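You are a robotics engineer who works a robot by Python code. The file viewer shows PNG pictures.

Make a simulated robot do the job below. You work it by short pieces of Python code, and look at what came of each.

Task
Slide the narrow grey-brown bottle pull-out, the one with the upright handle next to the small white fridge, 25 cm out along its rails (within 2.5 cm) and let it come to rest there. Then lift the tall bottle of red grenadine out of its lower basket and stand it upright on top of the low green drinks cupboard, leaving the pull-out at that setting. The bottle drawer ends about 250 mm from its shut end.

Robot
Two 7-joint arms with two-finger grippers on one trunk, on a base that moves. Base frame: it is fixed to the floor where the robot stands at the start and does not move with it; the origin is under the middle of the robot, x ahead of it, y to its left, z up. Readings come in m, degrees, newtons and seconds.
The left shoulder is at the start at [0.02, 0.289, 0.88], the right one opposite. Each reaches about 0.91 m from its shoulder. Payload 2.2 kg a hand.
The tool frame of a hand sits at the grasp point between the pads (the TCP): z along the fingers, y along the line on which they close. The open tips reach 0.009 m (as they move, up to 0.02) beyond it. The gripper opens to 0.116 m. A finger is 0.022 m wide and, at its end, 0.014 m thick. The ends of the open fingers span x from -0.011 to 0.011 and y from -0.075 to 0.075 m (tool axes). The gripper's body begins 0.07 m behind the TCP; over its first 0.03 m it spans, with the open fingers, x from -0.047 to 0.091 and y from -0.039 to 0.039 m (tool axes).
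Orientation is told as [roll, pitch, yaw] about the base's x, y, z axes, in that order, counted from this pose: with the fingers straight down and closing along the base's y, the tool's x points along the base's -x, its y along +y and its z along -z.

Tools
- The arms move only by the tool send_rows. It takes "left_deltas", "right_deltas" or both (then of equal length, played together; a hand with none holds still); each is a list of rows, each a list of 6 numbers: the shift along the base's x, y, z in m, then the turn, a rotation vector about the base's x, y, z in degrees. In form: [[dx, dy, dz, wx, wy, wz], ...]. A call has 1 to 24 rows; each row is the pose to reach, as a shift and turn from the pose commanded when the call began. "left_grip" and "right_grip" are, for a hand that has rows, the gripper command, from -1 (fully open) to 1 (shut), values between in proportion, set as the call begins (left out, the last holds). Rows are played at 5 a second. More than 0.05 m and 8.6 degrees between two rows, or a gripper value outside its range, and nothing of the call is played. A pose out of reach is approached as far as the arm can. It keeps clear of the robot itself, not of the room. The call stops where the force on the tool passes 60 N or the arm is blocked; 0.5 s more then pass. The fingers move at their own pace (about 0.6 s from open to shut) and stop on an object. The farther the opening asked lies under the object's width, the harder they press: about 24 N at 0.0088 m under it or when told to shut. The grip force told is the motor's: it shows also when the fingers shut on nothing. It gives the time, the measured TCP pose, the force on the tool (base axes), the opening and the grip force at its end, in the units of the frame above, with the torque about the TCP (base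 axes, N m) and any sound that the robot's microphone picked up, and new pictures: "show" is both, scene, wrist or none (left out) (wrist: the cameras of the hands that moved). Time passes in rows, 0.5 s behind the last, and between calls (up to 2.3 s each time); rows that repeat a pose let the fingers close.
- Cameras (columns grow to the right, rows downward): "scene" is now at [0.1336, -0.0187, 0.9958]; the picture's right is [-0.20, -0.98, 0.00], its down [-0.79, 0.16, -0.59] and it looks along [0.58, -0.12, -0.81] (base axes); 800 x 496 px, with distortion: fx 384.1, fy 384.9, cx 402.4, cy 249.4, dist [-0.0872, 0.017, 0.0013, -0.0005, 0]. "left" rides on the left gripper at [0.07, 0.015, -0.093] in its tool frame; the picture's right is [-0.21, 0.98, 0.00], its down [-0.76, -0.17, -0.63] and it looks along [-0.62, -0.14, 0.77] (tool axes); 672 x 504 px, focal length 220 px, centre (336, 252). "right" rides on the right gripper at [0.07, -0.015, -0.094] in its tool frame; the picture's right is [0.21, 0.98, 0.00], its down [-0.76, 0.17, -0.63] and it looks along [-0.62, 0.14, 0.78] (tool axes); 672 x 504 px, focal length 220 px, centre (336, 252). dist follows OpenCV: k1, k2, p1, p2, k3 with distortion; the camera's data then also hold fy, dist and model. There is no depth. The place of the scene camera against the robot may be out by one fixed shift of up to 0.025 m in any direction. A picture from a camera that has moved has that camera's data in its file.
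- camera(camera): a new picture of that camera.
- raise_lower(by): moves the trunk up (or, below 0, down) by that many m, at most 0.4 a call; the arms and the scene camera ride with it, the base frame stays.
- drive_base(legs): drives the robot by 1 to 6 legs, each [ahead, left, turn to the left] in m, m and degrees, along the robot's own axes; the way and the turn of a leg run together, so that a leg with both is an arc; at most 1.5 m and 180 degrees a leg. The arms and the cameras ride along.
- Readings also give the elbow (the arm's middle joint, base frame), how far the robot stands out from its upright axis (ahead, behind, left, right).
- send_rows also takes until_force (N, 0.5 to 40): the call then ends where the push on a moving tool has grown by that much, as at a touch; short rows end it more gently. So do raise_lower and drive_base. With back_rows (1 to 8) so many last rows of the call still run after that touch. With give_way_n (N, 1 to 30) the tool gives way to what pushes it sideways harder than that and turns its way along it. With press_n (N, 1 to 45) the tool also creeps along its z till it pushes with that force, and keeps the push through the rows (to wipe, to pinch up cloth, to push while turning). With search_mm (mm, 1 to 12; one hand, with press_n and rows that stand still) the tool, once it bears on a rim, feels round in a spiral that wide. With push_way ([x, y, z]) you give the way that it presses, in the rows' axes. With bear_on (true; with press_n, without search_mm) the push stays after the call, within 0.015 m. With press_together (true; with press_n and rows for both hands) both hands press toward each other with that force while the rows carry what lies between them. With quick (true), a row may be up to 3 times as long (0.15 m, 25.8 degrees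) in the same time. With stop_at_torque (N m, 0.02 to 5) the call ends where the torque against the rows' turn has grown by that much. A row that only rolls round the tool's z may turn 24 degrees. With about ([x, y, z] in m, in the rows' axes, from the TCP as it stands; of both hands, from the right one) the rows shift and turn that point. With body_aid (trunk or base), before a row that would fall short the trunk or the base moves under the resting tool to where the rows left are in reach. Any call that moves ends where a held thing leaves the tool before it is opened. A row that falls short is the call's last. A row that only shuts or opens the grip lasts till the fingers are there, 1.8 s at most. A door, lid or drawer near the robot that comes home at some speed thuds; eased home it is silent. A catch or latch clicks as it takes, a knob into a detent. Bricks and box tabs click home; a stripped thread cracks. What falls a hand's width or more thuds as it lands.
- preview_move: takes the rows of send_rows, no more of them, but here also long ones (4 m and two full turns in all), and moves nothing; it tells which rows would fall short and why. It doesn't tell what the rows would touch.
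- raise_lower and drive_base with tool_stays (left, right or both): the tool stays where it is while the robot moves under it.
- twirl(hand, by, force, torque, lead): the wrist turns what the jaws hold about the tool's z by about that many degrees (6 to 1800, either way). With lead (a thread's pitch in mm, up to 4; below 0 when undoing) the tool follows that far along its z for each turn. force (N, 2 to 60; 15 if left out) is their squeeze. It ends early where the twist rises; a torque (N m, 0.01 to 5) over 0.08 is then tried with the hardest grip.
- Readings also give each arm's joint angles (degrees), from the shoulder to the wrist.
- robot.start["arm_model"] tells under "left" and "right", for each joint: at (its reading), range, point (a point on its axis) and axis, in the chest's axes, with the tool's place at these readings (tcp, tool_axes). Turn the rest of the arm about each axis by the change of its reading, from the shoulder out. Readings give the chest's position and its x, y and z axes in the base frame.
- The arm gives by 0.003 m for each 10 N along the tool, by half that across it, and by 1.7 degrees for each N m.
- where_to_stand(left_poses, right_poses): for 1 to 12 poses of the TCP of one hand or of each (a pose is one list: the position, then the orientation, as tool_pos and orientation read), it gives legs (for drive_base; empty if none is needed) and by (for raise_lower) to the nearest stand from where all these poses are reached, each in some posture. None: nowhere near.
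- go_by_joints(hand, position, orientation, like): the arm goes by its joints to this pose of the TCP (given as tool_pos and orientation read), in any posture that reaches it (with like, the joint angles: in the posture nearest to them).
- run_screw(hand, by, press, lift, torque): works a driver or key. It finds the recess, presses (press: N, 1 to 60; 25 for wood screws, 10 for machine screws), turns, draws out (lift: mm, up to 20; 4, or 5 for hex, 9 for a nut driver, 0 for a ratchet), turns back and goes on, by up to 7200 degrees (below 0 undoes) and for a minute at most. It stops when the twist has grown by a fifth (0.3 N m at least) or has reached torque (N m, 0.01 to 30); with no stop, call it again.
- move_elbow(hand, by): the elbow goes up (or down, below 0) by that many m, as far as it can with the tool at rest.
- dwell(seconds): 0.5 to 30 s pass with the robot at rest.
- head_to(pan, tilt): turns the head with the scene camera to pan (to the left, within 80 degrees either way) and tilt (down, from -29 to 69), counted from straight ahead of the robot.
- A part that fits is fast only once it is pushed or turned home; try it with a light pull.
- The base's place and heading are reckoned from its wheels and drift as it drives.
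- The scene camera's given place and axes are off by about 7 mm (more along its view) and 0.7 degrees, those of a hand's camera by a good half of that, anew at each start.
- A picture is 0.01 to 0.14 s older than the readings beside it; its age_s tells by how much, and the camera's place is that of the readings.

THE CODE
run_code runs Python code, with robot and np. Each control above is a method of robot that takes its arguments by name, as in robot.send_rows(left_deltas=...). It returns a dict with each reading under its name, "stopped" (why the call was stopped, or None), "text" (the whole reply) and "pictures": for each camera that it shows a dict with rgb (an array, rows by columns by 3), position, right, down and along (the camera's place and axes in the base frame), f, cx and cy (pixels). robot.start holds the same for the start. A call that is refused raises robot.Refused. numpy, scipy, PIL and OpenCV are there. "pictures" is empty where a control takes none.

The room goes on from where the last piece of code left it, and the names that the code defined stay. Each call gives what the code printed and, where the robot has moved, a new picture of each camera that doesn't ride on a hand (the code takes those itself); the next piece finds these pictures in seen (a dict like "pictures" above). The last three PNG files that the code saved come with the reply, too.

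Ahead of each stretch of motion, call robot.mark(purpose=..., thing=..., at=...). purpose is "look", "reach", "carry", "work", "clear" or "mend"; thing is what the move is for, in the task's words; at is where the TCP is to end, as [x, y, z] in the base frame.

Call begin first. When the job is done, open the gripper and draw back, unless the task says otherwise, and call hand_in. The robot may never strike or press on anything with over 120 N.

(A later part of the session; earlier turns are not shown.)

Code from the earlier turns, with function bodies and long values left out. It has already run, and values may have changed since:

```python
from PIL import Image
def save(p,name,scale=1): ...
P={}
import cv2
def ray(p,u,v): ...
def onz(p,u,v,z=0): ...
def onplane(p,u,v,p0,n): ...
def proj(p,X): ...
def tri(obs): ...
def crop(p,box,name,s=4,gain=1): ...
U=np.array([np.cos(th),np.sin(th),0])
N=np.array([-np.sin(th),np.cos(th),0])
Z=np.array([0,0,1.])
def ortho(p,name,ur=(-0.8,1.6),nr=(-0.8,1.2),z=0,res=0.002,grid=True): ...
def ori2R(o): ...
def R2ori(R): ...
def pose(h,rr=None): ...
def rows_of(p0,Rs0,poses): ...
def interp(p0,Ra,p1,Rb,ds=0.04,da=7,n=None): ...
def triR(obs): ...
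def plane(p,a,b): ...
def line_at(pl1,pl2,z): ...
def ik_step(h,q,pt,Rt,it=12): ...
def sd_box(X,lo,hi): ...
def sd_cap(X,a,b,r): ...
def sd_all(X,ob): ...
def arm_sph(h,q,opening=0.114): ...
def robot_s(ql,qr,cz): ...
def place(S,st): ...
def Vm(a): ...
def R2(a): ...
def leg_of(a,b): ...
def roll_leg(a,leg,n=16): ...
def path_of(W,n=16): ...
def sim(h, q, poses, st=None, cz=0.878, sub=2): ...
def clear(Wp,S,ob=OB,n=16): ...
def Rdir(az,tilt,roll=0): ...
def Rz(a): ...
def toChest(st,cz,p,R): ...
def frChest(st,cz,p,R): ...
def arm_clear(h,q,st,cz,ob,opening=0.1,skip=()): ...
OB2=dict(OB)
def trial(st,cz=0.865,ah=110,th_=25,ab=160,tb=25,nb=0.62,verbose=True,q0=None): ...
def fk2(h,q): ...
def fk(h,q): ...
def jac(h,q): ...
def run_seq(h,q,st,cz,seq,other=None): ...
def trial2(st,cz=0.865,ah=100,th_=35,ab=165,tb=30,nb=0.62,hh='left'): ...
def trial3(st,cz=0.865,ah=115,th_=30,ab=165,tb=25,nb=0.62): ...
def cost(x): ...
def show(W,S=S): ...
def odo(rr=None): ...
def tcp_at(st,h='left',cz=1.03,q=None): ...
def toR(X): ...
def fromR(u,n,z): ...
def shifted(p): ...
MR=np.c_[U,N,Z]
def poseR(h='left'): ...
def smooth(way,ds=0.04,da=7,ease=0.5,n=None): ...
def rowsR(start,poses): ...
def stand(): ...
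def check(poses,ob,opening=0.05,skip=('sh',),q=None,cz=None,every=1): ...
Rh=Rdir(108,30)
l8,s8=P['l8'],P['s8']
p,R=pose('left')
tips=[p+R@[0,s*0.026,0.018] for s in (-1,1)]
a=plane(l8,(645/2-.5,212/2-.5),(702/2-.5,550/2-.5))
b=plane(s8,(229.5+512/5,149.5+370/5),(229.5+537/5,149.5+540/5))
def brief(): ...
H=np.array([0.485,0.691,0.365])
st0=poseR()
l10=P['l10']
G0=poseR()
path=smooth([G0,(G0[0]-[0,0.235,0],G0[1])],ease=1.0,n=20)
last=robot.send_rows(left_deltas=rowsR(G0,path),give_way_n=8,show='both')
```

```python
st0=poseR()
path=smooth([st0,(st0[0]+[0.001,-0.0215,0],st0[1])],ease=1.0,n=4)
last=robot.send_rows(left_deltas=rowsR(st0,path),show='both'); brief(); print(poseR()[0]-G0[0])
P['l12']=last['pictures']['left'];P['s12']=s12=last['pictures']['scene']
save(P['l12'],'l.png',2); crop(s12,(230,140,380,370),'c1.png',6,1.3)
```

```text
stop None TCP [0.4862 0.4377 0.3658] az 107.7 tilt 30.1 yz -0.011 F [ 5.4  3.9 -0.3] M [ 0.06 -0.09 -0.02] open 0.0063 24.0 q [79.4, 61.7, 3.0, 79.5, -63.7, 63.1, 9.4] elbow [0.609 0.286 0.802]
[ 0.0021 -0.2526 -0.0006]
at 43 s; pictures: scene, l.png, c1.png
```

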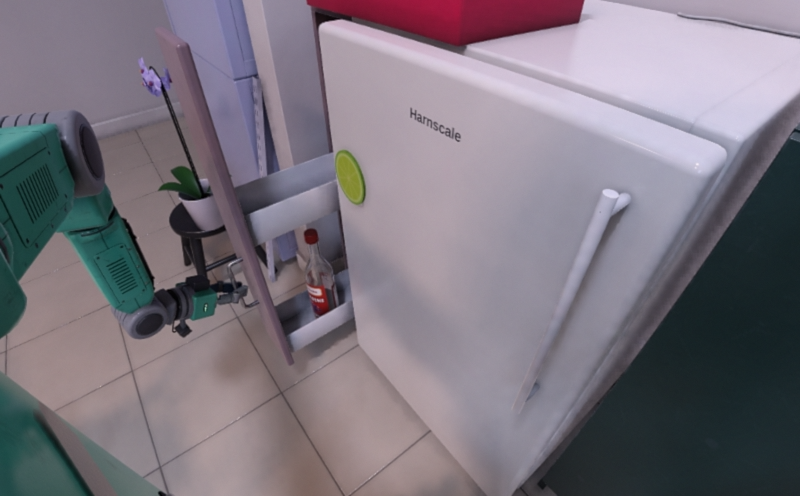

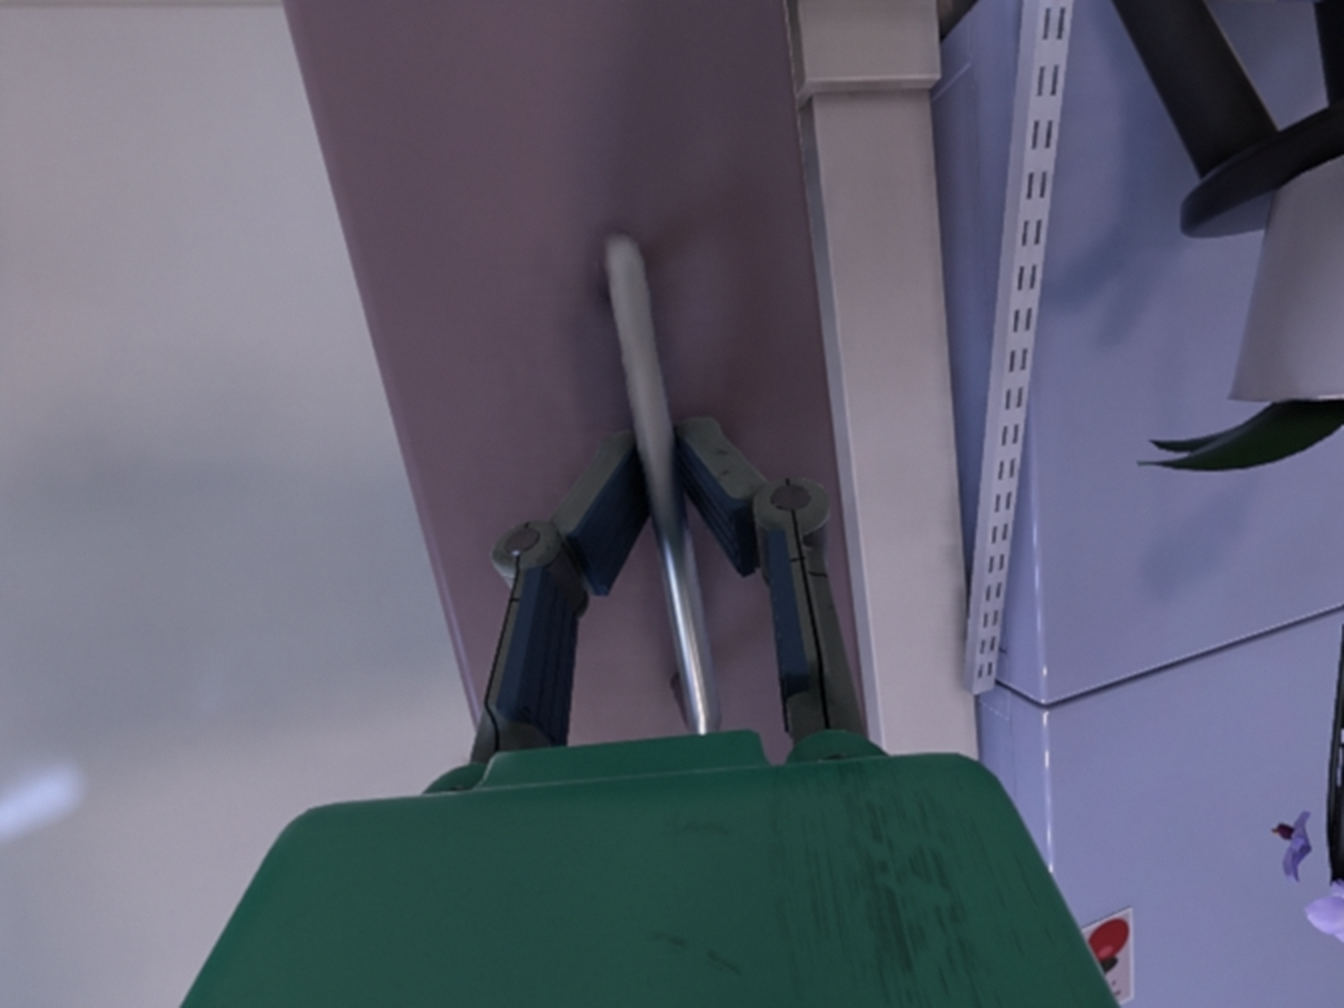

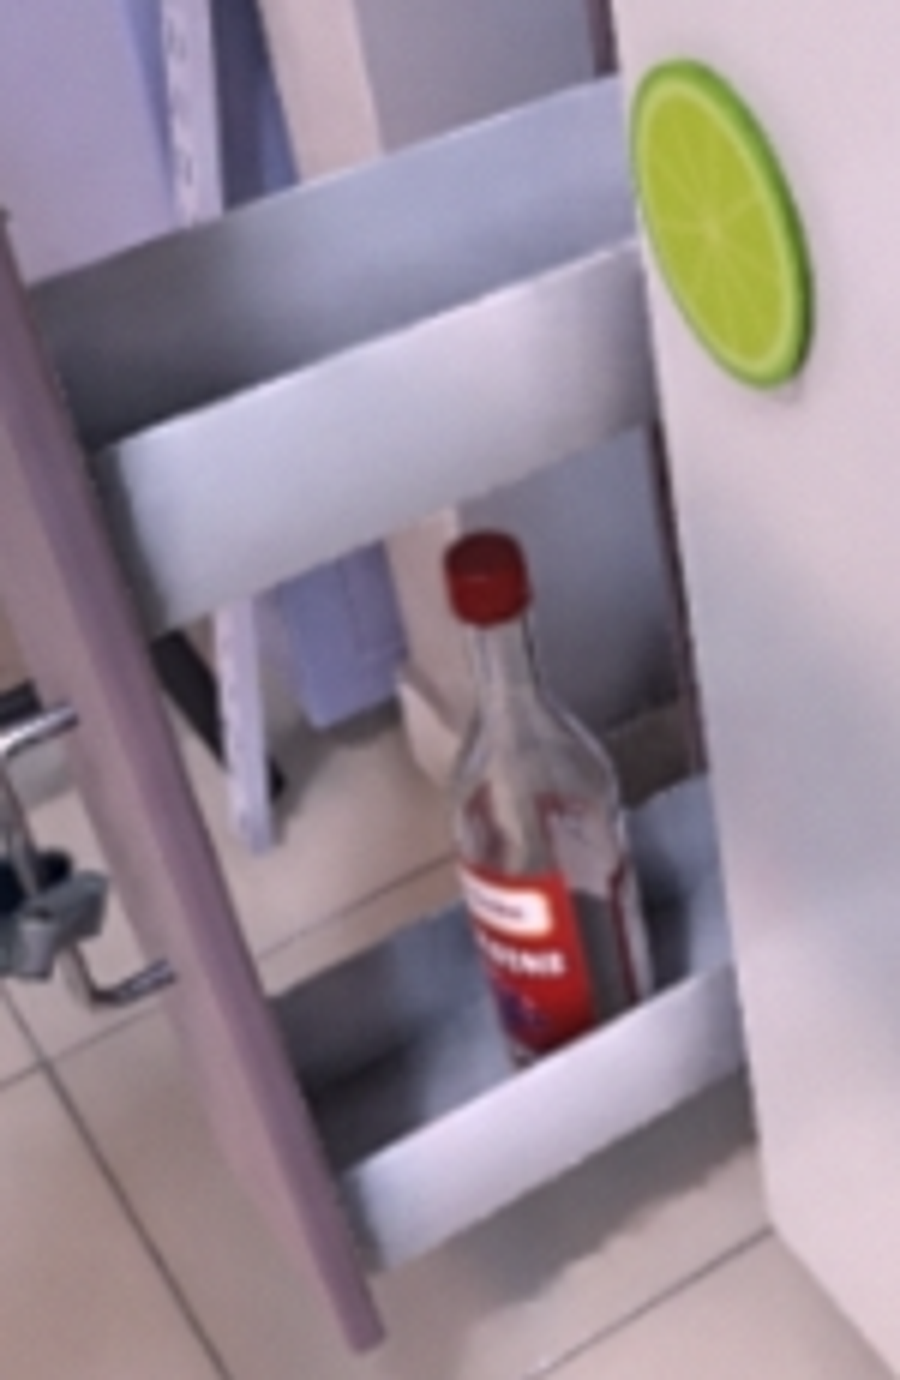

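```python
def cu(x,y,u): return toR(onplane(s12,229.5+x/6,139.5+y/6,fromR(u,0,0),U))
print('cap top',cu(485,556,.487),'cap L/R',cu(446,575,.487),cu(528,570,.487))
print('body L/R',cu(456,850,.487),cu(630,830,.487))
for u in (0.535,0.54,0.545):
    print(u,'lower wall top',cu(345,1175,u),cu(730,960,u),'bottom',cu(390,1268,u),cu(745,1065,u))
    print('   upper wall top',cu(110,447,u),cu(635,238,u),'bottom',cu(165,632,u),cu(650,425,u))
    print('   far lower top',cu(280,997,0.974-u),cu(700,775,0.974-u),'far upper top',cu(30,285,0.974-u),cu(600,75,0.974-u))
print('door bottom',cu(365,1352,0.56),cu(383,1343,0.56))
print('handle low',cu(100,995,.487),'shut',toR(onplane(s8,229.5+540/5,149.5+548/5,fromR(.485,0,0),U)))
```

```text
cap top [0.487  0.6329 0.4394] cap L/R [0.487  0.6161 0.4387] [0.487  0.6491 0.4239]
body L/R [0.487  0.5943 0.3006] [0.487  0.673  0.2616]
0.535 lower wall top [0.535  0.4991 0.2069] [0.535  0.6888 0.2067] bottom [0.535  0.504  0.1332] [0.535  0.689  0.1305]
   upper wall top [0.535  0.5031 0.5812] [0.535  0.6899 0.582 ] bottom [0.535  0.5013 0.5065] [0.535  0.686  0.5048]
   far lower top [0.439  0.5164 0.2168] [0.439  0.7346 0.2197] far upper top [0.439  0.5135 0.5869] [0.439  0.7324 0.5894]
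0.54 lower wall top [0.54   0.4982 0.2134] [0.54   0.6863 0.2131] bottom [0.54   0.503  0.1403] [0.54   0.6865 0.1376]
   upper wall top [0.54   0.5021 0.5846] [0.54   0.6873 0.5854] bottom [0.54   0.5003 0.5105] [0.54   0.6836 0.5089]
   far lower top [0.434  0.5174 0.2113] [0.434  0.737  0.2142] far upper top [0.434  0.5145 0.584 ] [0.434  0.7348 0.5865]
0.545 lower wall top [0.545  0.4972 0.2198] [0.545  0.6838 0.2196] bottom [0.545  0.502  0.1473] [0.545  0.684  0.1447]
   upper wall top [0.545  0.5011 0.588 ] [0.545  0.6848 0.5888] bottom [0.545  0.4994 0.5145] [0.545  0.6811 0.5129]
   far lower top [0.429  0.5183 0.2058] [0.429  0.7395 0.2087] far upper top [0.429  0.5154 0.581 ] [0.429  0.7373 0.5836]
door bottom [0.56   0.4773 0.124 ] [0.56   0.4857 0.1229]
handle low [0.487  0.4435 0.3183] shut [0.485  0.6911 0.3181]
at 43 s; pictures: none, as the robot has not moved
```

```python
CT=dict(position=np.array([0.07,0.015,-0.093]),right=np.array([-0.2147,0.9767,0]),down=np.array([-0.7569,-0.1664,-0.632]),along=np.array([-0.6173,-0.1356,0.775]),f=220.4,cx=336,cy=252)
def toolortho(rgb,x=0.011):
    ys=np.arange(-0.1,0.1,0.0004); zs=np.arange(0.04,-0.085,-0.0004); yy,zz=np.meshgrid(ys,zs)
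    q=proj(CT,np.c_[np.full(yy.size,x),yy.ravel(),zz.ravel()])
    im=cv2.remap(np.clip(rgb*1.6,0,255).astype(np.uint8),q[:,0].reshape(yy.shape).astype(np.float32),q[:,1].reshape(yy.shape).astype(np.float32),cv2.INTER_CUBIC)
    for y in np.arange(-0.08,0.081,0.02):
        for z in np.arange(-0.08,0.03,0.02): cv2.drawMarker(im,(int(round((y+0.1)/0.0004)),int(round((0.04-z)/0.0004))),(255,255,0) if abs(y)+abs(z)>1e-6 else (255,0,0),0,7,1)
    return im
Image.fromarray(np.vstack([toolortho(P[k]['rgb']) for k in ('left4','l8','l12')])).resize((750,1408)).save('f.png')
# fridge corner and door edge from the hand pictures
l11,l12=P['l11'],P['l12']
print('door right edge',toR(onplane(l12,380/2,390/2,fromR(0,0.7216-0.2526,0),N)),'left',toR(onplane(l12,826/2,390/2,fromR(0,0.7216-0.2526,0),N)))
a=plane(l8,(325/2,0),(440/2,470/2)); b=plane(l10,(45/2,0),(340/2,790/2)); print('fridge corner',toR(line_at(a,b,0.35)))
print('fridge edge by scene',[toR(onplane(s12,229.5+x/6,139.5+y/6,fromR(.575,0,0),U)) for x,y in ((660,430),(760,1150))])
```

```text
door right edge [0.5612 0.469  0.3234] left [0.4187 0.469  0.345 ]
fridge corner [0.5727 0.6768 0.35  ]
fridge edge by scene [array([0.575 , 0.6697, 0.5335]), array([0.575 , 0.6705, 0.1227])]
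at 43 s; pictures: f.png
```

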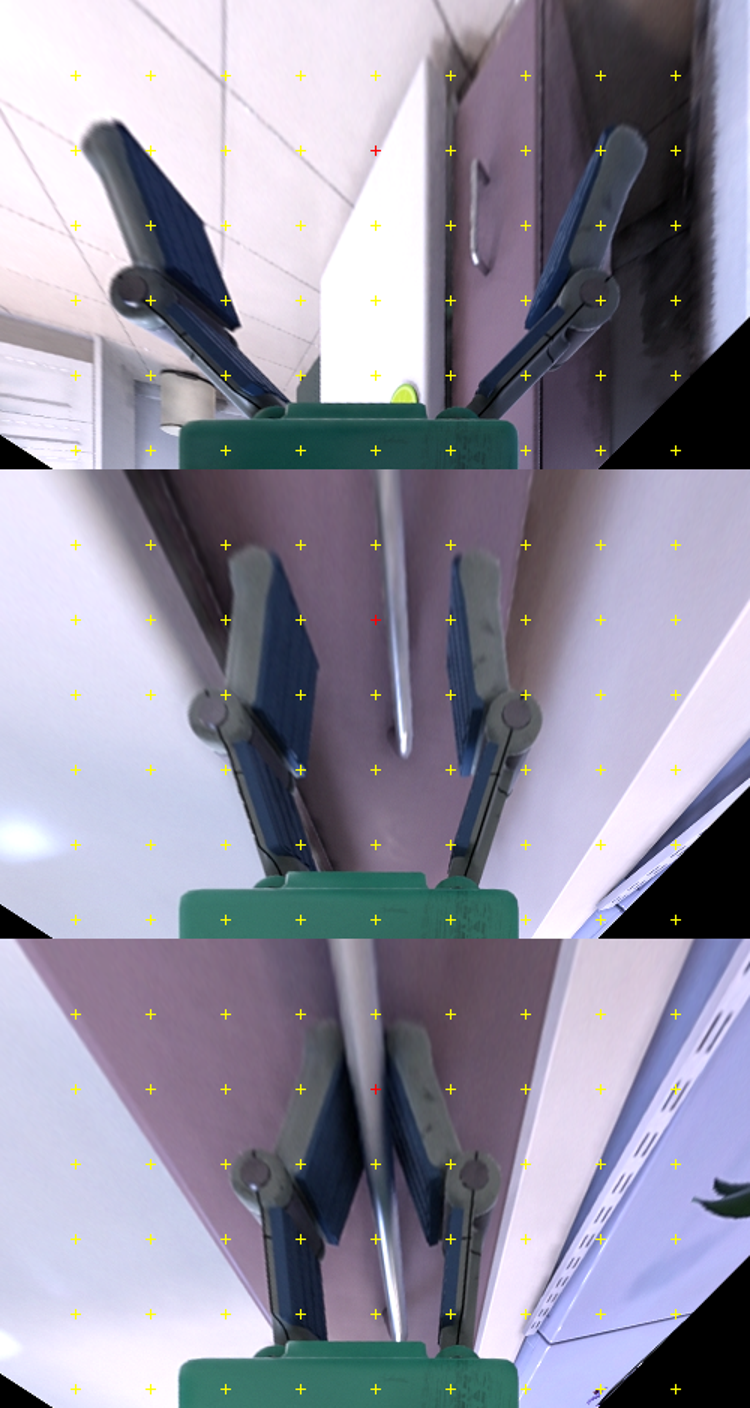

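```python
def arm_sph(h,q,opening=0.114):
    t,R,pts=fk(h,q); S=[];L=[]
    def seg(a,b,r,n,l):
        for s in np.linspace(0,1,n): S.append(np.r_[a+(b-a)*s,r]); L.append(l)
    seg(pts[1],pts[1],0.075,1,'sh'); seg(pts[1],pts[3],0.058,9,'upper'); seg(pts[3],pts[3],0.072,1,'elbow'); seg(pts[3],pts[4],0.06,4,'fore'); seg(pts[4],pts[5],0.052,7,'fore'); seg(pts[5],pts[5],0.058,1,'wrist')
    seg(pts[5],t-0.125*R[:,2],0.043,4,'hand')
    for x in (-0.02,0.02):
        for y in (-0.031,0,0.031): seg(t+R@[x,y,-0.078],t+R@[x,y,-0.125],0.009,4,'body')
    for y in (-0.018,0,0.018): seg(t+R@[-0.04,y,-0.085],t+R@[-0.045,y,-0.12],0.009,3,'topbox')
    c=t+R@[0.072,0.015 if h=='left' else -0.015,-0.1]; seg(c,c,0.024,1,'cam')
    f=lambda a: np.interp(opening,[0.0063,0.045,0.08,0.1143],a)
    tip=(f([0.010,0.030,0.0495,0.069]),f([0.014,0.014,0.010,0.002])); kn=(f([0.030,0.041,0.052,0.062]),f([-0.022,-0.025,-0.030,-0.038]))
    for s in (-1,1):
        for x in (-0.006,0.006):
            seg(t+R@[x,s*tip[0],tip[1]],t+R@[x,s*kn[0],kn[1]],0.007,6,'finger')
            seg(t+R@[x,s*kn[0],kn[1]],t+R@[x,s*0.027,-0.075],0.0075,6,'link')
    return np.array(S),L
OB3=dict(OB2)
OB3.update(fridge=('b',(0.569,0.672,0),(1.12,1.3,0.88)),cab=('b',(0.413,0.742,0),(0.565,1.3,0.88)),door=('b',(0.415,0.469,0.11),(0.563,0.488,0.88)),
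 handle=('c',(0.488,0.435,0.305),(0.488,0.435,0.44),0.006),upperb=('b',(0.433,0.488,0.503),(0.543,0.76,0.585)),magnet=('b',(0.59,0.666,0.575),(0.685,0.68,0.68)),
 wallN=('b',(0.538,0.488,0.13),(0.543,0.76,0.212)),wallF=('b',(0.433,0.488,0.13),(0.438,0.76,0.212)),green=('b',(1.135,0.765,0),(1.94,1.3,0.885)),box=('b',(0.435,0.72,0.88),(0.825,1.08,0.985)))
del OB3['lowerb']
st0=poseR()
pM=(np.array([0.645,0.46,0.36]),Rdir(140,20))
path1=smooth([st0,(st0[0]+[0.014,-0.036,0.008],Rdir(109,29)),(np.array([0.57,0.40,0.37]),Rdir(122,25)),pM],ds=0.03)
q=check(path1,OB3,0.035); print()
B=np.array([0.488,0.632,0.283]); Rg=Rdir(150,24)
pP=(np.array([0.575,0.578,0.305]),Rdir(155,24))
path2=smooth([pM,(np.array([0.635,0.535,0.33]),Rdir(152,22)),pP],ds=0.03)
q=check(path2,OB3,0.102,q=q); print()
q=check(smooth([pP,(B+0.008*Rg[:,2],Rg)],ds=0.015),OB3,0.102,q=q)
print(robot.preview_move(left_deltas=rowsR(st0,path1+path2+[(B+0.008*Rg[:,2],Rg)]))['text'])
```

```text
0 [0.49  0.422 0.369] [ 78.  63.   3.  80. -64.  65.   9.] e0.000 (0.01, 'handle', 'finger') [0.61 0.28 0.8 ] self 0.29
1 [0.498 0.404 0.373] [ 79.  64.   2.  83. -64.  67.   6.] e0.000 (0.017, 'handle', 'finger') [0.61 0.27 0.81] self 0.29
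2 [0.518 0.393 0.375] [ 79.  66.   3.  88. -60.  69.   1.] e0.000 (0.024, 'handle', 'finger') [0.61 0.26 0.81] self 0.29
3 [0.547 0.394 0.373] [ 76.  66.   8.  95. -53.  74.  -6.] e0.000 (0.037, 'handle', 'finger') [0.61 0.26 0.8 ] self 0.29
4 [0.578 0.403 0.369] [ 72.  63.  14. 100. -43.  80. -12.] e0.000 (0.041, 'door', 'finger') [0.61 0.27 0.78] self 0.29
5 [0.602 0.418 0.366] [ 68.  60.  20. 103. -35.  85. -15.] e0.000 (0.048, 'door', 'finger') [0.62 0.29 0.77] self 0.27
6 [0.621 0.434 0.363] [ 65.  57.  25. 104. -28.  90. -17.] e0.000 (0.044, 'door', 'finger') [0.63 0.31 0.75] self 0.24
7 [0.635 0.449 0.361] [ 64.  54.  28. 104. -23.  93. -18.] e0.000 (0.045, 'door', 'finger') [0.64 0.32 0.74] self 0.21
8 [0.645 0.46  0.36 ] [ 62.  52.  31. 104. -19.  95. -19.] e0.000 (0.05, 'door', 'finger') [0.64 0.33 0.73] self 0.20

0 [0.646 0.479 0.353] [ 62.  50.  34. 101. -14.  94. -20.] e0.000 (0.046, 'door', 'finger') [0.65 0.34 0.73] self 0.19
1 [0.644 0.506 0.342] [ 61.  46.  39.  97.  -7.  93. -21.] e0.000 (0.037, 'door', 'finger') [0.66 0.36 0.72] self 0.19
2 [0.636 0.534 0.331] [ 61.  44.  42.  91.  -1.  89. -22.] e0.000 (0.031, 'door', 'finger') [0.67 0.37 0.71] self 0.20
3 [0.616 0.555 0.32 ] [ 60.  42.  44.  85.   2.  84. -23.] e0.000 (0.017, 'door', 'finger') [0.68 0.38 0.71] self 0.21
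4 [0.593 0.569 0.311] [ 60.  41.  44.  79.   3.  78. -23.] e0.000 (0.018, 'door', 'finger') [0.68 0.38 0.7 ] self 0.22
5 [0.575 0.578 0.305] [ 60.  41.  45.  74.   4.  74. -24.] e0.000 (0.021, 'door', 'finger') [0.69 0.38 0.7 ] self 0.24

0 [0.568 0.582 0.303] [ 59.  40.  45.  73.   4.  73. -24.] e0.000 (0.021, 'door', 'link') [0.69 0.39 0.7 ] self 0.24
1 [0.559 0.588 0.301] [ 59.  40.  45.  70.   4.  71. -24.] e0.000 (0.018, 'fridge', 'finger') [0.69 0.39 0.7 ] self 0.25
2 [0.547 0.595 0.298] [ 59.  39.  45.  67.   4.  68. -24.] e0.000 (0.011, 'fridge', 'finger') [0.69 0.39 0.7 ] self 0.26
3 [0.535 0.603 0.294] [ 58.  39.  45.  63.   3.  64. -24.] e0.000 (0.008, 'fridge', 'finger') [0.69 0.39 0.69] self 0.27
4 [0.522 0.611 0.291] [ 57.  38.  45.  59.   3.  61. -23.] e0.000 (0.009, 'fridge', 'finger') [0.7  0.39 0.69] self 0.26
5 [0.509 0.619 0.287] [ 56.  37.  45.  54.   3.  57. -23.] e0.000 (0.009, 'fridge', 'finger') [0.71 0.39 0.68] self 0.26
6 [0.498 0.626 0.284] [ 55.  36.  45.  49.   3.  54. -23.] e0.000 (0.01, 'fridge', 'link') [0.71 0.39 0.67] self 0.25
7 [0.488 0.631 0.282] [ 54.  34.  45.  45.   2.  51. -22.] e0.000 (0.015, 'fridge', 'link') [0.72 0.39 0.66] self 0.25
8 [0.482 0.636 0.28 ] [ 53.  33.  45.  41.   2.  48. -22.] e0.000 (0.02, 'fridge', 'link') [0.72 0.4  0.66] self 0.25
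every row is in reach
at 43 s; pictures: scene
```

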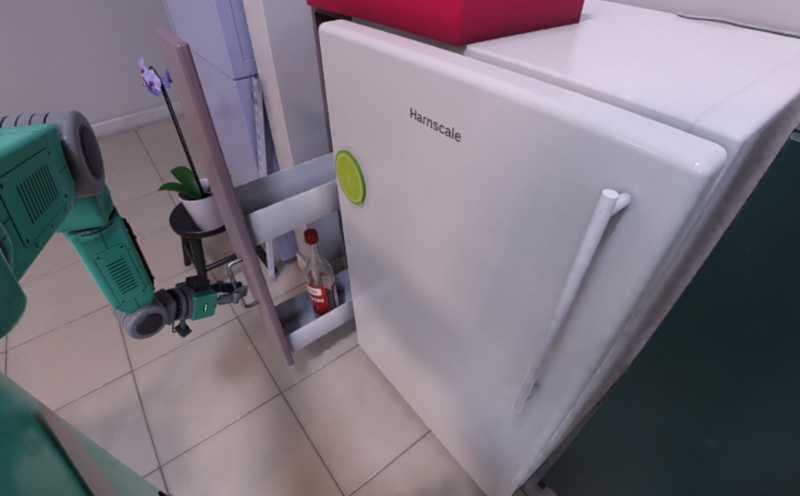

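```python
robot.mark(purpose='clear',thing='the upright handle of the bottle pull-out',at=fromR(0.50,0.40,0.374).round(3).tolist())
last=robot.send_rows(left_deltas=[[0]*6],left_grip=0.33); brief()
st0=poseR()
path1=smooth([st0,(st0[0]+[0.014,-0.040,0.008],Rdir(109,29)),(np.array([0.57,0.397,0.37]),Rdir(122,25)),pM],ds=0.03)
robot.mark(purpose='reach',thing='the tall bottle of red grenadine',at=fromR(*B).round(3).tolist())
last=robot.send_rows(left_deltas=rowsR(st0,path1),show='both'); brief()
P['l13']=l13=last['pictures']['left'];P['s13']=s13=last['pictures']['scene']
crop(l13,(0,0,672,504),'l.png',2,1.4); crop(s13,(230,140,380,370),'c1.png',6,1.3)
```

```text
stop None TCP [0.4863 0.4385 0.3668] az 107.6 tilt 30.1 yz -0.013 F [-0.1  0.6  0.2] M [-0.   -0.04 -0.02] open 0.0367 0.1 q [79.9, 61.7, 2.8, 79.7, -63.8, 62.9, 9.5] elbow [0.613 0.29  0.804]
left_mean force: [0.42, 0.25, -1.11]
right_mean force: [-0.06, 0.26, 0.18]
stop None TCP [0.6444 0.4546 0.3592] az 140.5 tilt 19.9 yz 0.014 F [-0.3  0.6 -0.2] M [-0.03 -0.02 -0.01] open 0.0367 0.0 q [63.2, 51.8, 29.9, 104.5, -18.3, 96.8, -18.9] elbow [0.645 0.332 0.735]
at 47 s; pictures: scene, l.png, c1.png
```

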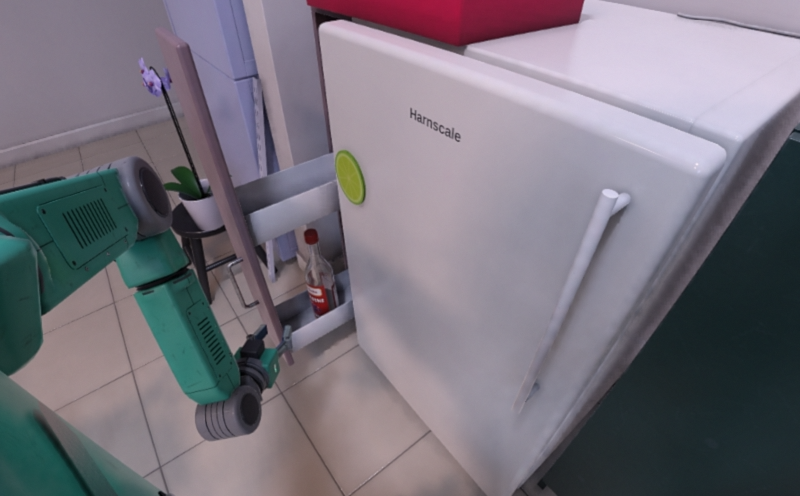

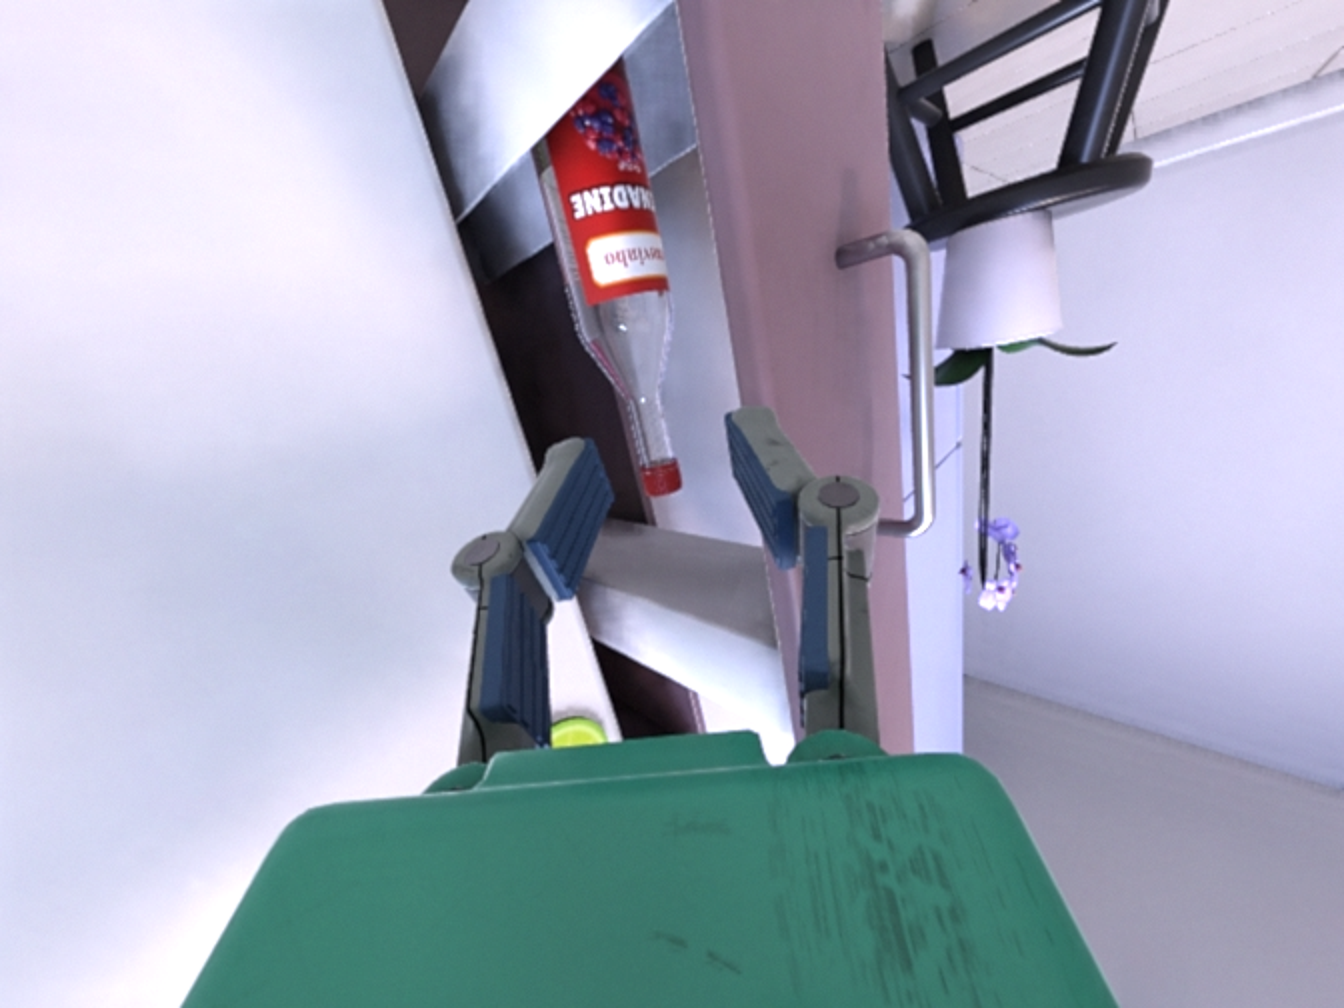

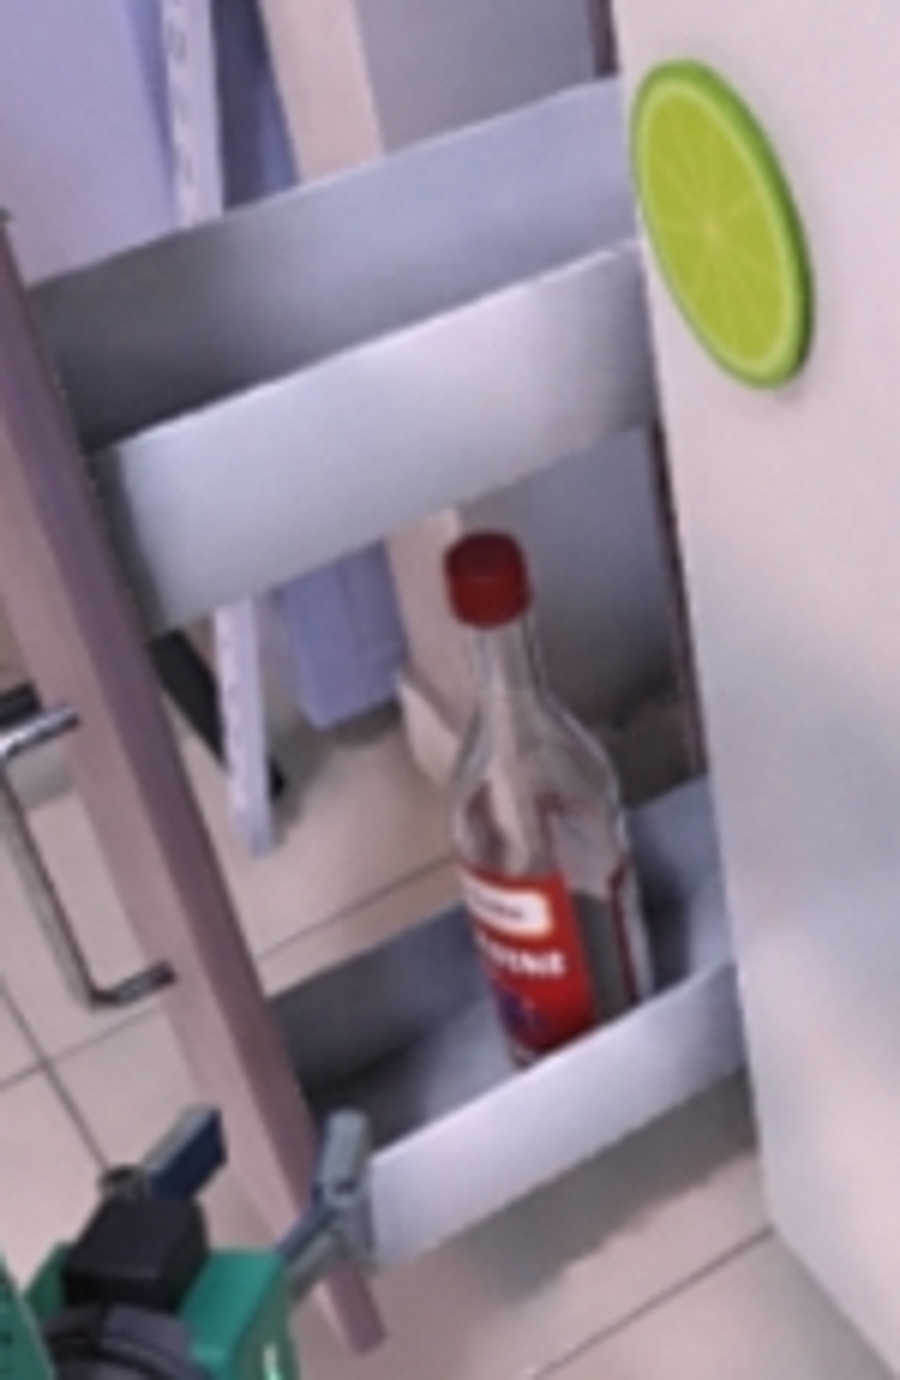

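```python
def lu(p,x,y,u): return toR(onplane(p,x/2-.25,y/2-.25,fromR(u,0,0),U))
print('cap',lu(l13,662,490,.488),triR([(l13,662/2,489/2),(s13,229.5+485/6,139.5+556/6)]))
print('handle low',lu(l13,918,240,.488),'post',lu(l13,843,257,.488))
st0=poseR()
pP=(np.array([0.595,0.567,0.312]),Rdir(154,24))
path2=smooth([st0,(np.array([0.642,0.52,0.335]),Rdir(150,22)),pP],ds=0.03)
q=check(path2,OB3,0.102)
last=robot.send_rows(left_deltas=rowsR(st0,path2),left_grip=-0.78,show='both'); brief()
P['l14']=l14=last['pictures']['left'];P['s14']=s14=last['pictures']['scene']
crop(l14,(0,0,672,504),'l.png',2,1.3); crop(s14,(230,140,380,400),'c1.png',5,1.3)
```

```text
cap [0.488  0.6392 0.428 ] (array([0.4817, 0.6391, 0.431 ]), [0.0048, 0.0048])
handle low [0.488  0.4397 0.3026] post [0.488  0.472  0.2998]
0 [0.647 0.476 0.352] [ 62.  49.  34. 102. -13.  95. -19.] e0.000 (0.05, 'door', 'finger') [0.65 0.34 0.73] self 0.19
1 [0.646 0.505 0.341] [ 62.  46.  38.  97.  -6.  93. -20.] e0.000 (0.039, 'door', 'finger') [0.66 0.36 0.72] self 0.19
2 [0.634 0.533 0.329] [ 61.  43.  41.  91.  -1.  88. -21.] e0.000 (0.028, 'door', 'finger') [0.67 0.37 0.71] self 0.20
3 [0.612 0.554 0.319] [ 61.  42.  42.  85.   2.  83. -22.] e0.000 (0.014, 'door', 'finger') [0.68 0.38 0.71] self 0.21
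4 [0.595 0.567 0.312] [ 61.  41.  43.  80.   4.  78. -23.] e0.000 (0.017, 'door', 'finger') [0.68 0.38 0.71] self 0.22
stop None TCP [0.5966 0.5699 0.3105] az 154.1 tilt 24.2 yz -0.004 F [-0.2 -0.4  0.1] M [-0.02 -0.01  0.  ] open 0.1014 0.1 q [61.1, 42.2, 44.2, 80.6, 2.8, 78.6, -23.3] elbow [0.68  0.381 0.71 ]
at 49 s; pictures: scene, l.png, c1.png
```

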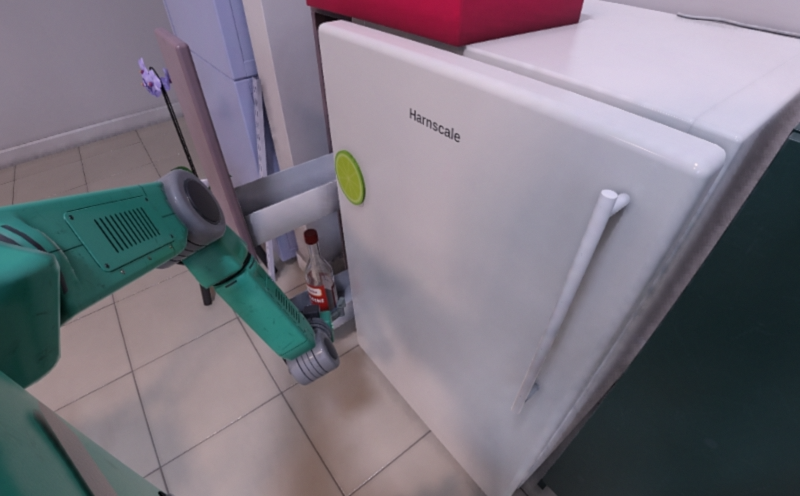

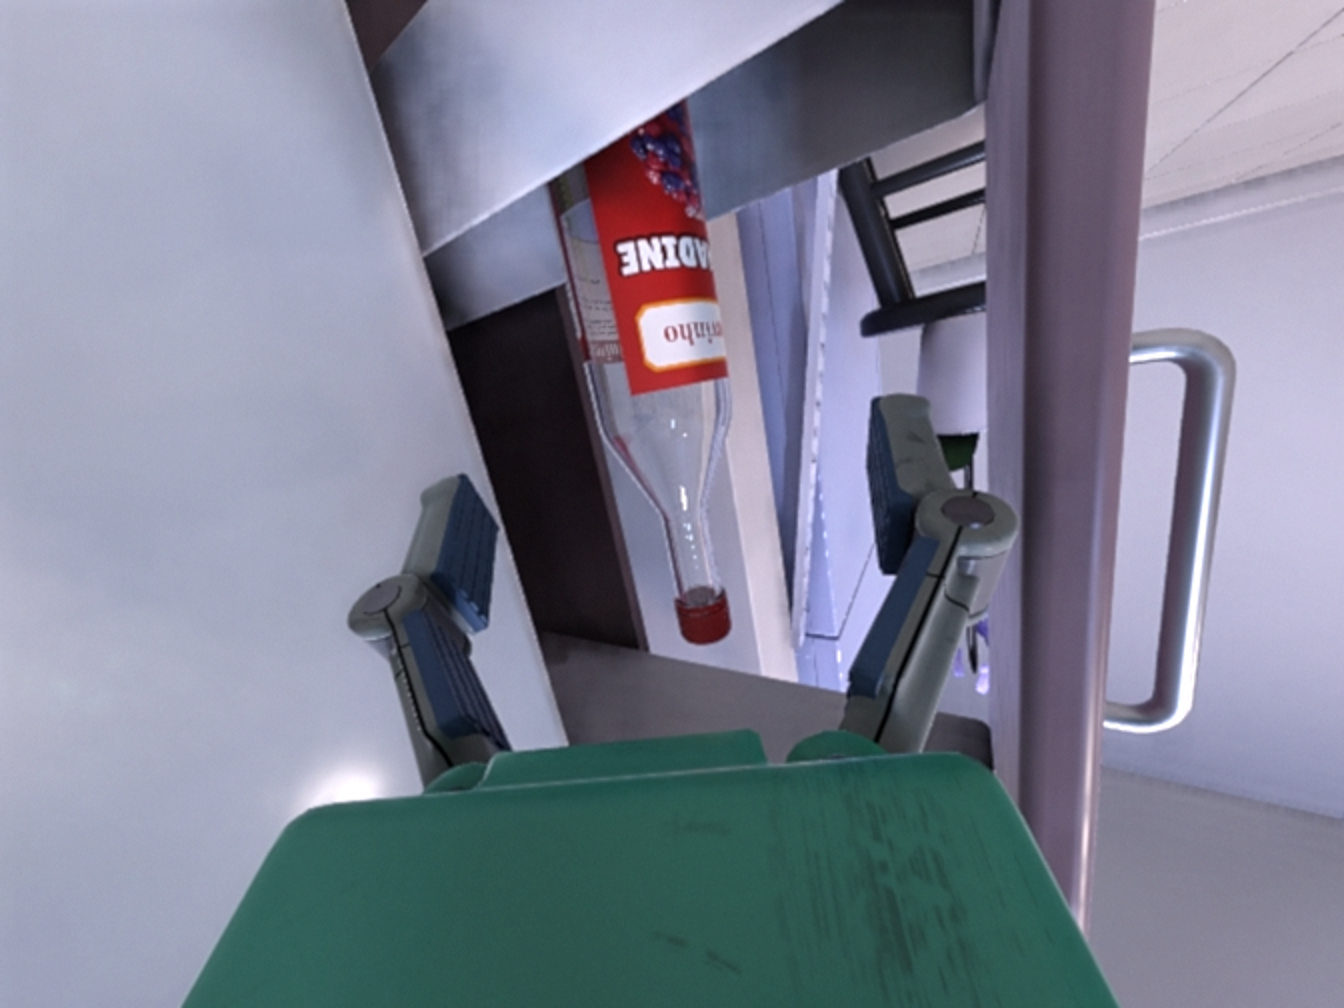

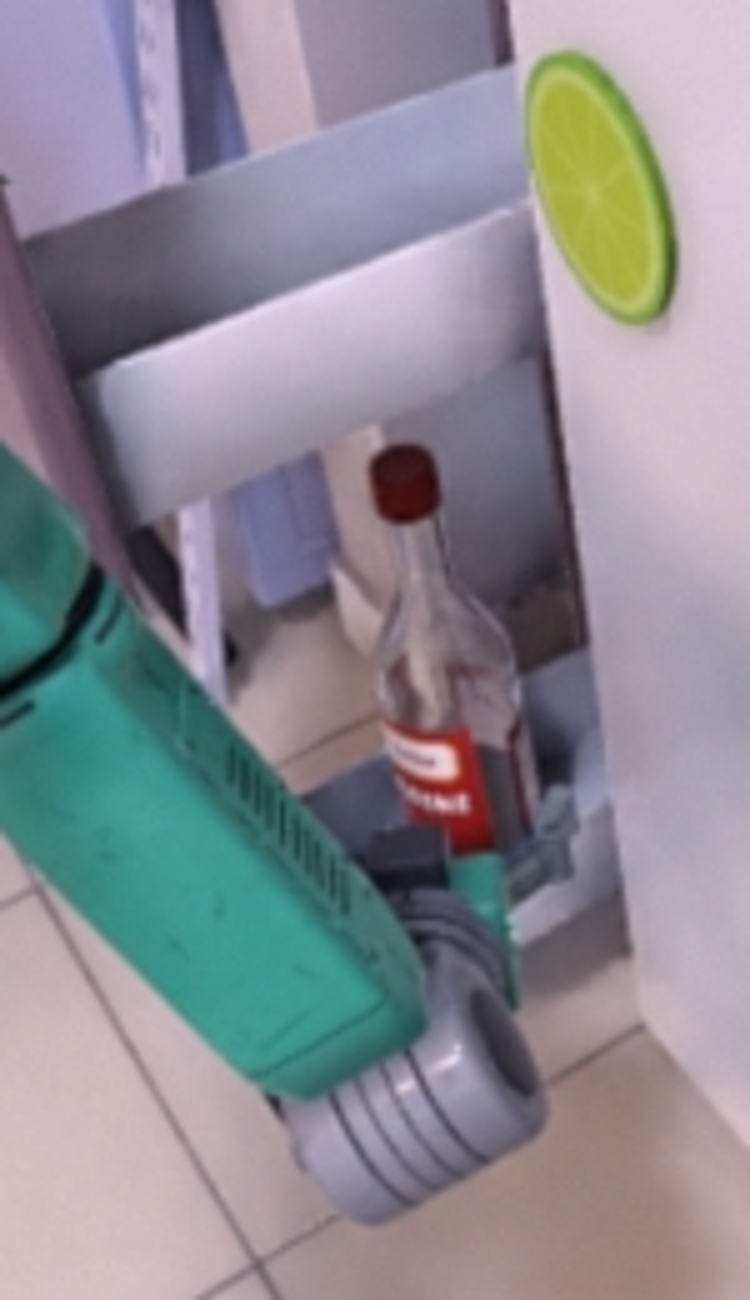

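```python
h2=lambda x,y:(x/2,y/2)
def pl2(p,a,b): return plane(p,h2(*a),h2(*b))
def line_n(pl1,pl2_,n): return toR(np.linalg.solve(np.array([pl1[1],pl2_[1],N]),[pl1[0]@pl1[1],pl2_[0]@pl2_[1],fromR(0,n,0)@N]))
def pls(a,b): return plane(s12,(230+a[0]/6,140+a[1]/6),(230+b[0]/6,140+b[1]/6))
print('cap centre',triR([(l13,*h2(661,478)),(l14,*h2(703,617))]))
print('label corner',triR([(l13,*h2(588,305)),(l14,*h2(632,394))]))
print('handle low',triR([(l13,*h2(915,245)),(l14,*h2(1207,355))]),'high',triR([(l13,*h2(921,526)),(l14,*h2(1168,712))]))
a=pl2(l13,(458,222),(676,2)); b=pl2(l14,(424,258),(843,1)); c=pls((345,1175),(730,960)); print('near wall top',line_n(a,b,0.63),line_n(b,c,0.63))
for u in (0.535,0.54,0.545): print(u,lu(l14,424,258,u),lu(l14,843,1,u),lu(l13,458,222,u),lu(l13,676,2,u))
a=pl2(l13,(490,282),(697,145)); b=pl2(l14,(447,331),(982,103)); c=pls((280,997),(700,775)); print('far wall top',line_n(a,b,0.63),line_n(b,c,0.63))
a=pl2(l13,(610,519),(762,548)); b=pl2(l14,(540,631),(845,692)); print('upper far bottom',line_n(a,b,0.63),lu(l13,610,519,.435),lu(l13,762,548,.435),lu(l14,540,631,.435),lu(l14,845,692,.435))
a=pl2(l13,(585,578),(778,650)); c=pls((165,632),(650,425)); print('upper near bottom',line_n(a,c,0.63),lu(l13,585,578,.541),lu(l13,778,650,.541))
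a=pl2(l13,(383,0),(620,735)); b=pl2(l14,(346,0),(568,742)); print('fridge silhouette',toR(line_at(a,b,0.3)))
# upright picture of the bottle on a plane through its axis
def bottle_ortho(p,c):
    C=fromR(*c,0); d=C-p['position']; d[2]=0; d/=np.linalg.norm(d); s=np.cross(d,Z)
    xs=np.arange(-0.07,0.07,0.0004); zs=np.arange(0.48,0.16,-0.0004); xx,zz=np.meshgrid(xs,zs)
    q=proj(p,C+xx.reshape(-1,1)*s+zz.reshape(-1,1)*Z)-0.5
    im=cv2.remap(np.clip(p['rgb']*1.3,0,255).astype(np.uint8),q[:,0].reshape(xx.shape).astype(np.float32),q[:,1].reshape(xx.shape).astype(np.float32),cv2.INTER_CUBIC)
    for z in np.arange(0.18,0.47,0.02):
        y=int(round((0.48-z)/0.0004)); cv2.putText(im,'%.2f'%z,(0,y+4),0,0.4,(255,255,0),1)
        for x in (-0.04,-0.02,0,0.02,0.04): cv2.drawMarker(im,(int(round((x+0.07)/0.0004)),y),(0,255,0),0,6,1)
    return im
cc=triR([(l13,*h2(661,478)),(l14,*h2(703,617))])[0][:2]
Image.fromarray(np.hstack([bottle_ortho(l13,cc),bottle_ortho(l14,cc)])).resize((1050,1200)).save('b.png')
```

```text
cap centre (array([0.4899, 0.6352, 0.4177]), [0.0008, 0.0008])
label corner (array([0.522 , 0.6289, 0.2835]), [0.0005, 0.0005])
handle low (array([0.488 , 0.4411, 0.3056]), [0.0013, 0.0013]) high (array([0.4888, 0.4424, 0.436 ]), [0.0004, 0.0004])
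near wall top [0.5434 0.63   0.2027] [0.5271 0.63   0.1936]
0.535 [0.535  0.7301 0.1973] [0.535  0.5271 0.1982] [0.535  0.7448 0.1954] [0.535  0.5082 0.1978]
0.54 [0.54   0.7229 0.2002] [0.54   0.5264 0.201 ] [0.54   0.7346 0.199 ] [0.54   0.5045 0.2012]
0.545 [0.545  0.7157 0.203 ] [0.545  0.5258 0.2038] [0.545  0.7245 0.2025] [0.545  0.5008 0.2047]
far wall top [0.4242 0.63   0.1966] [0.421  0.63   0.1955]
upper far bottom [0.4305 0.63   0.5024] [0.435  0.809  0.4965] [0.435  0.5879 0.4997] [0.435  0.8713 0.4951] [0.435  0.5727 0.499 ]
upper near bottom [0.5373 0.63   0.5054] [0.541  0.7136 0.4999] [0.541  0.508  0.5032]
fridge silhouette [0.5675 0.6846 0.3   ]
at 49 s; pictures: b.png
```

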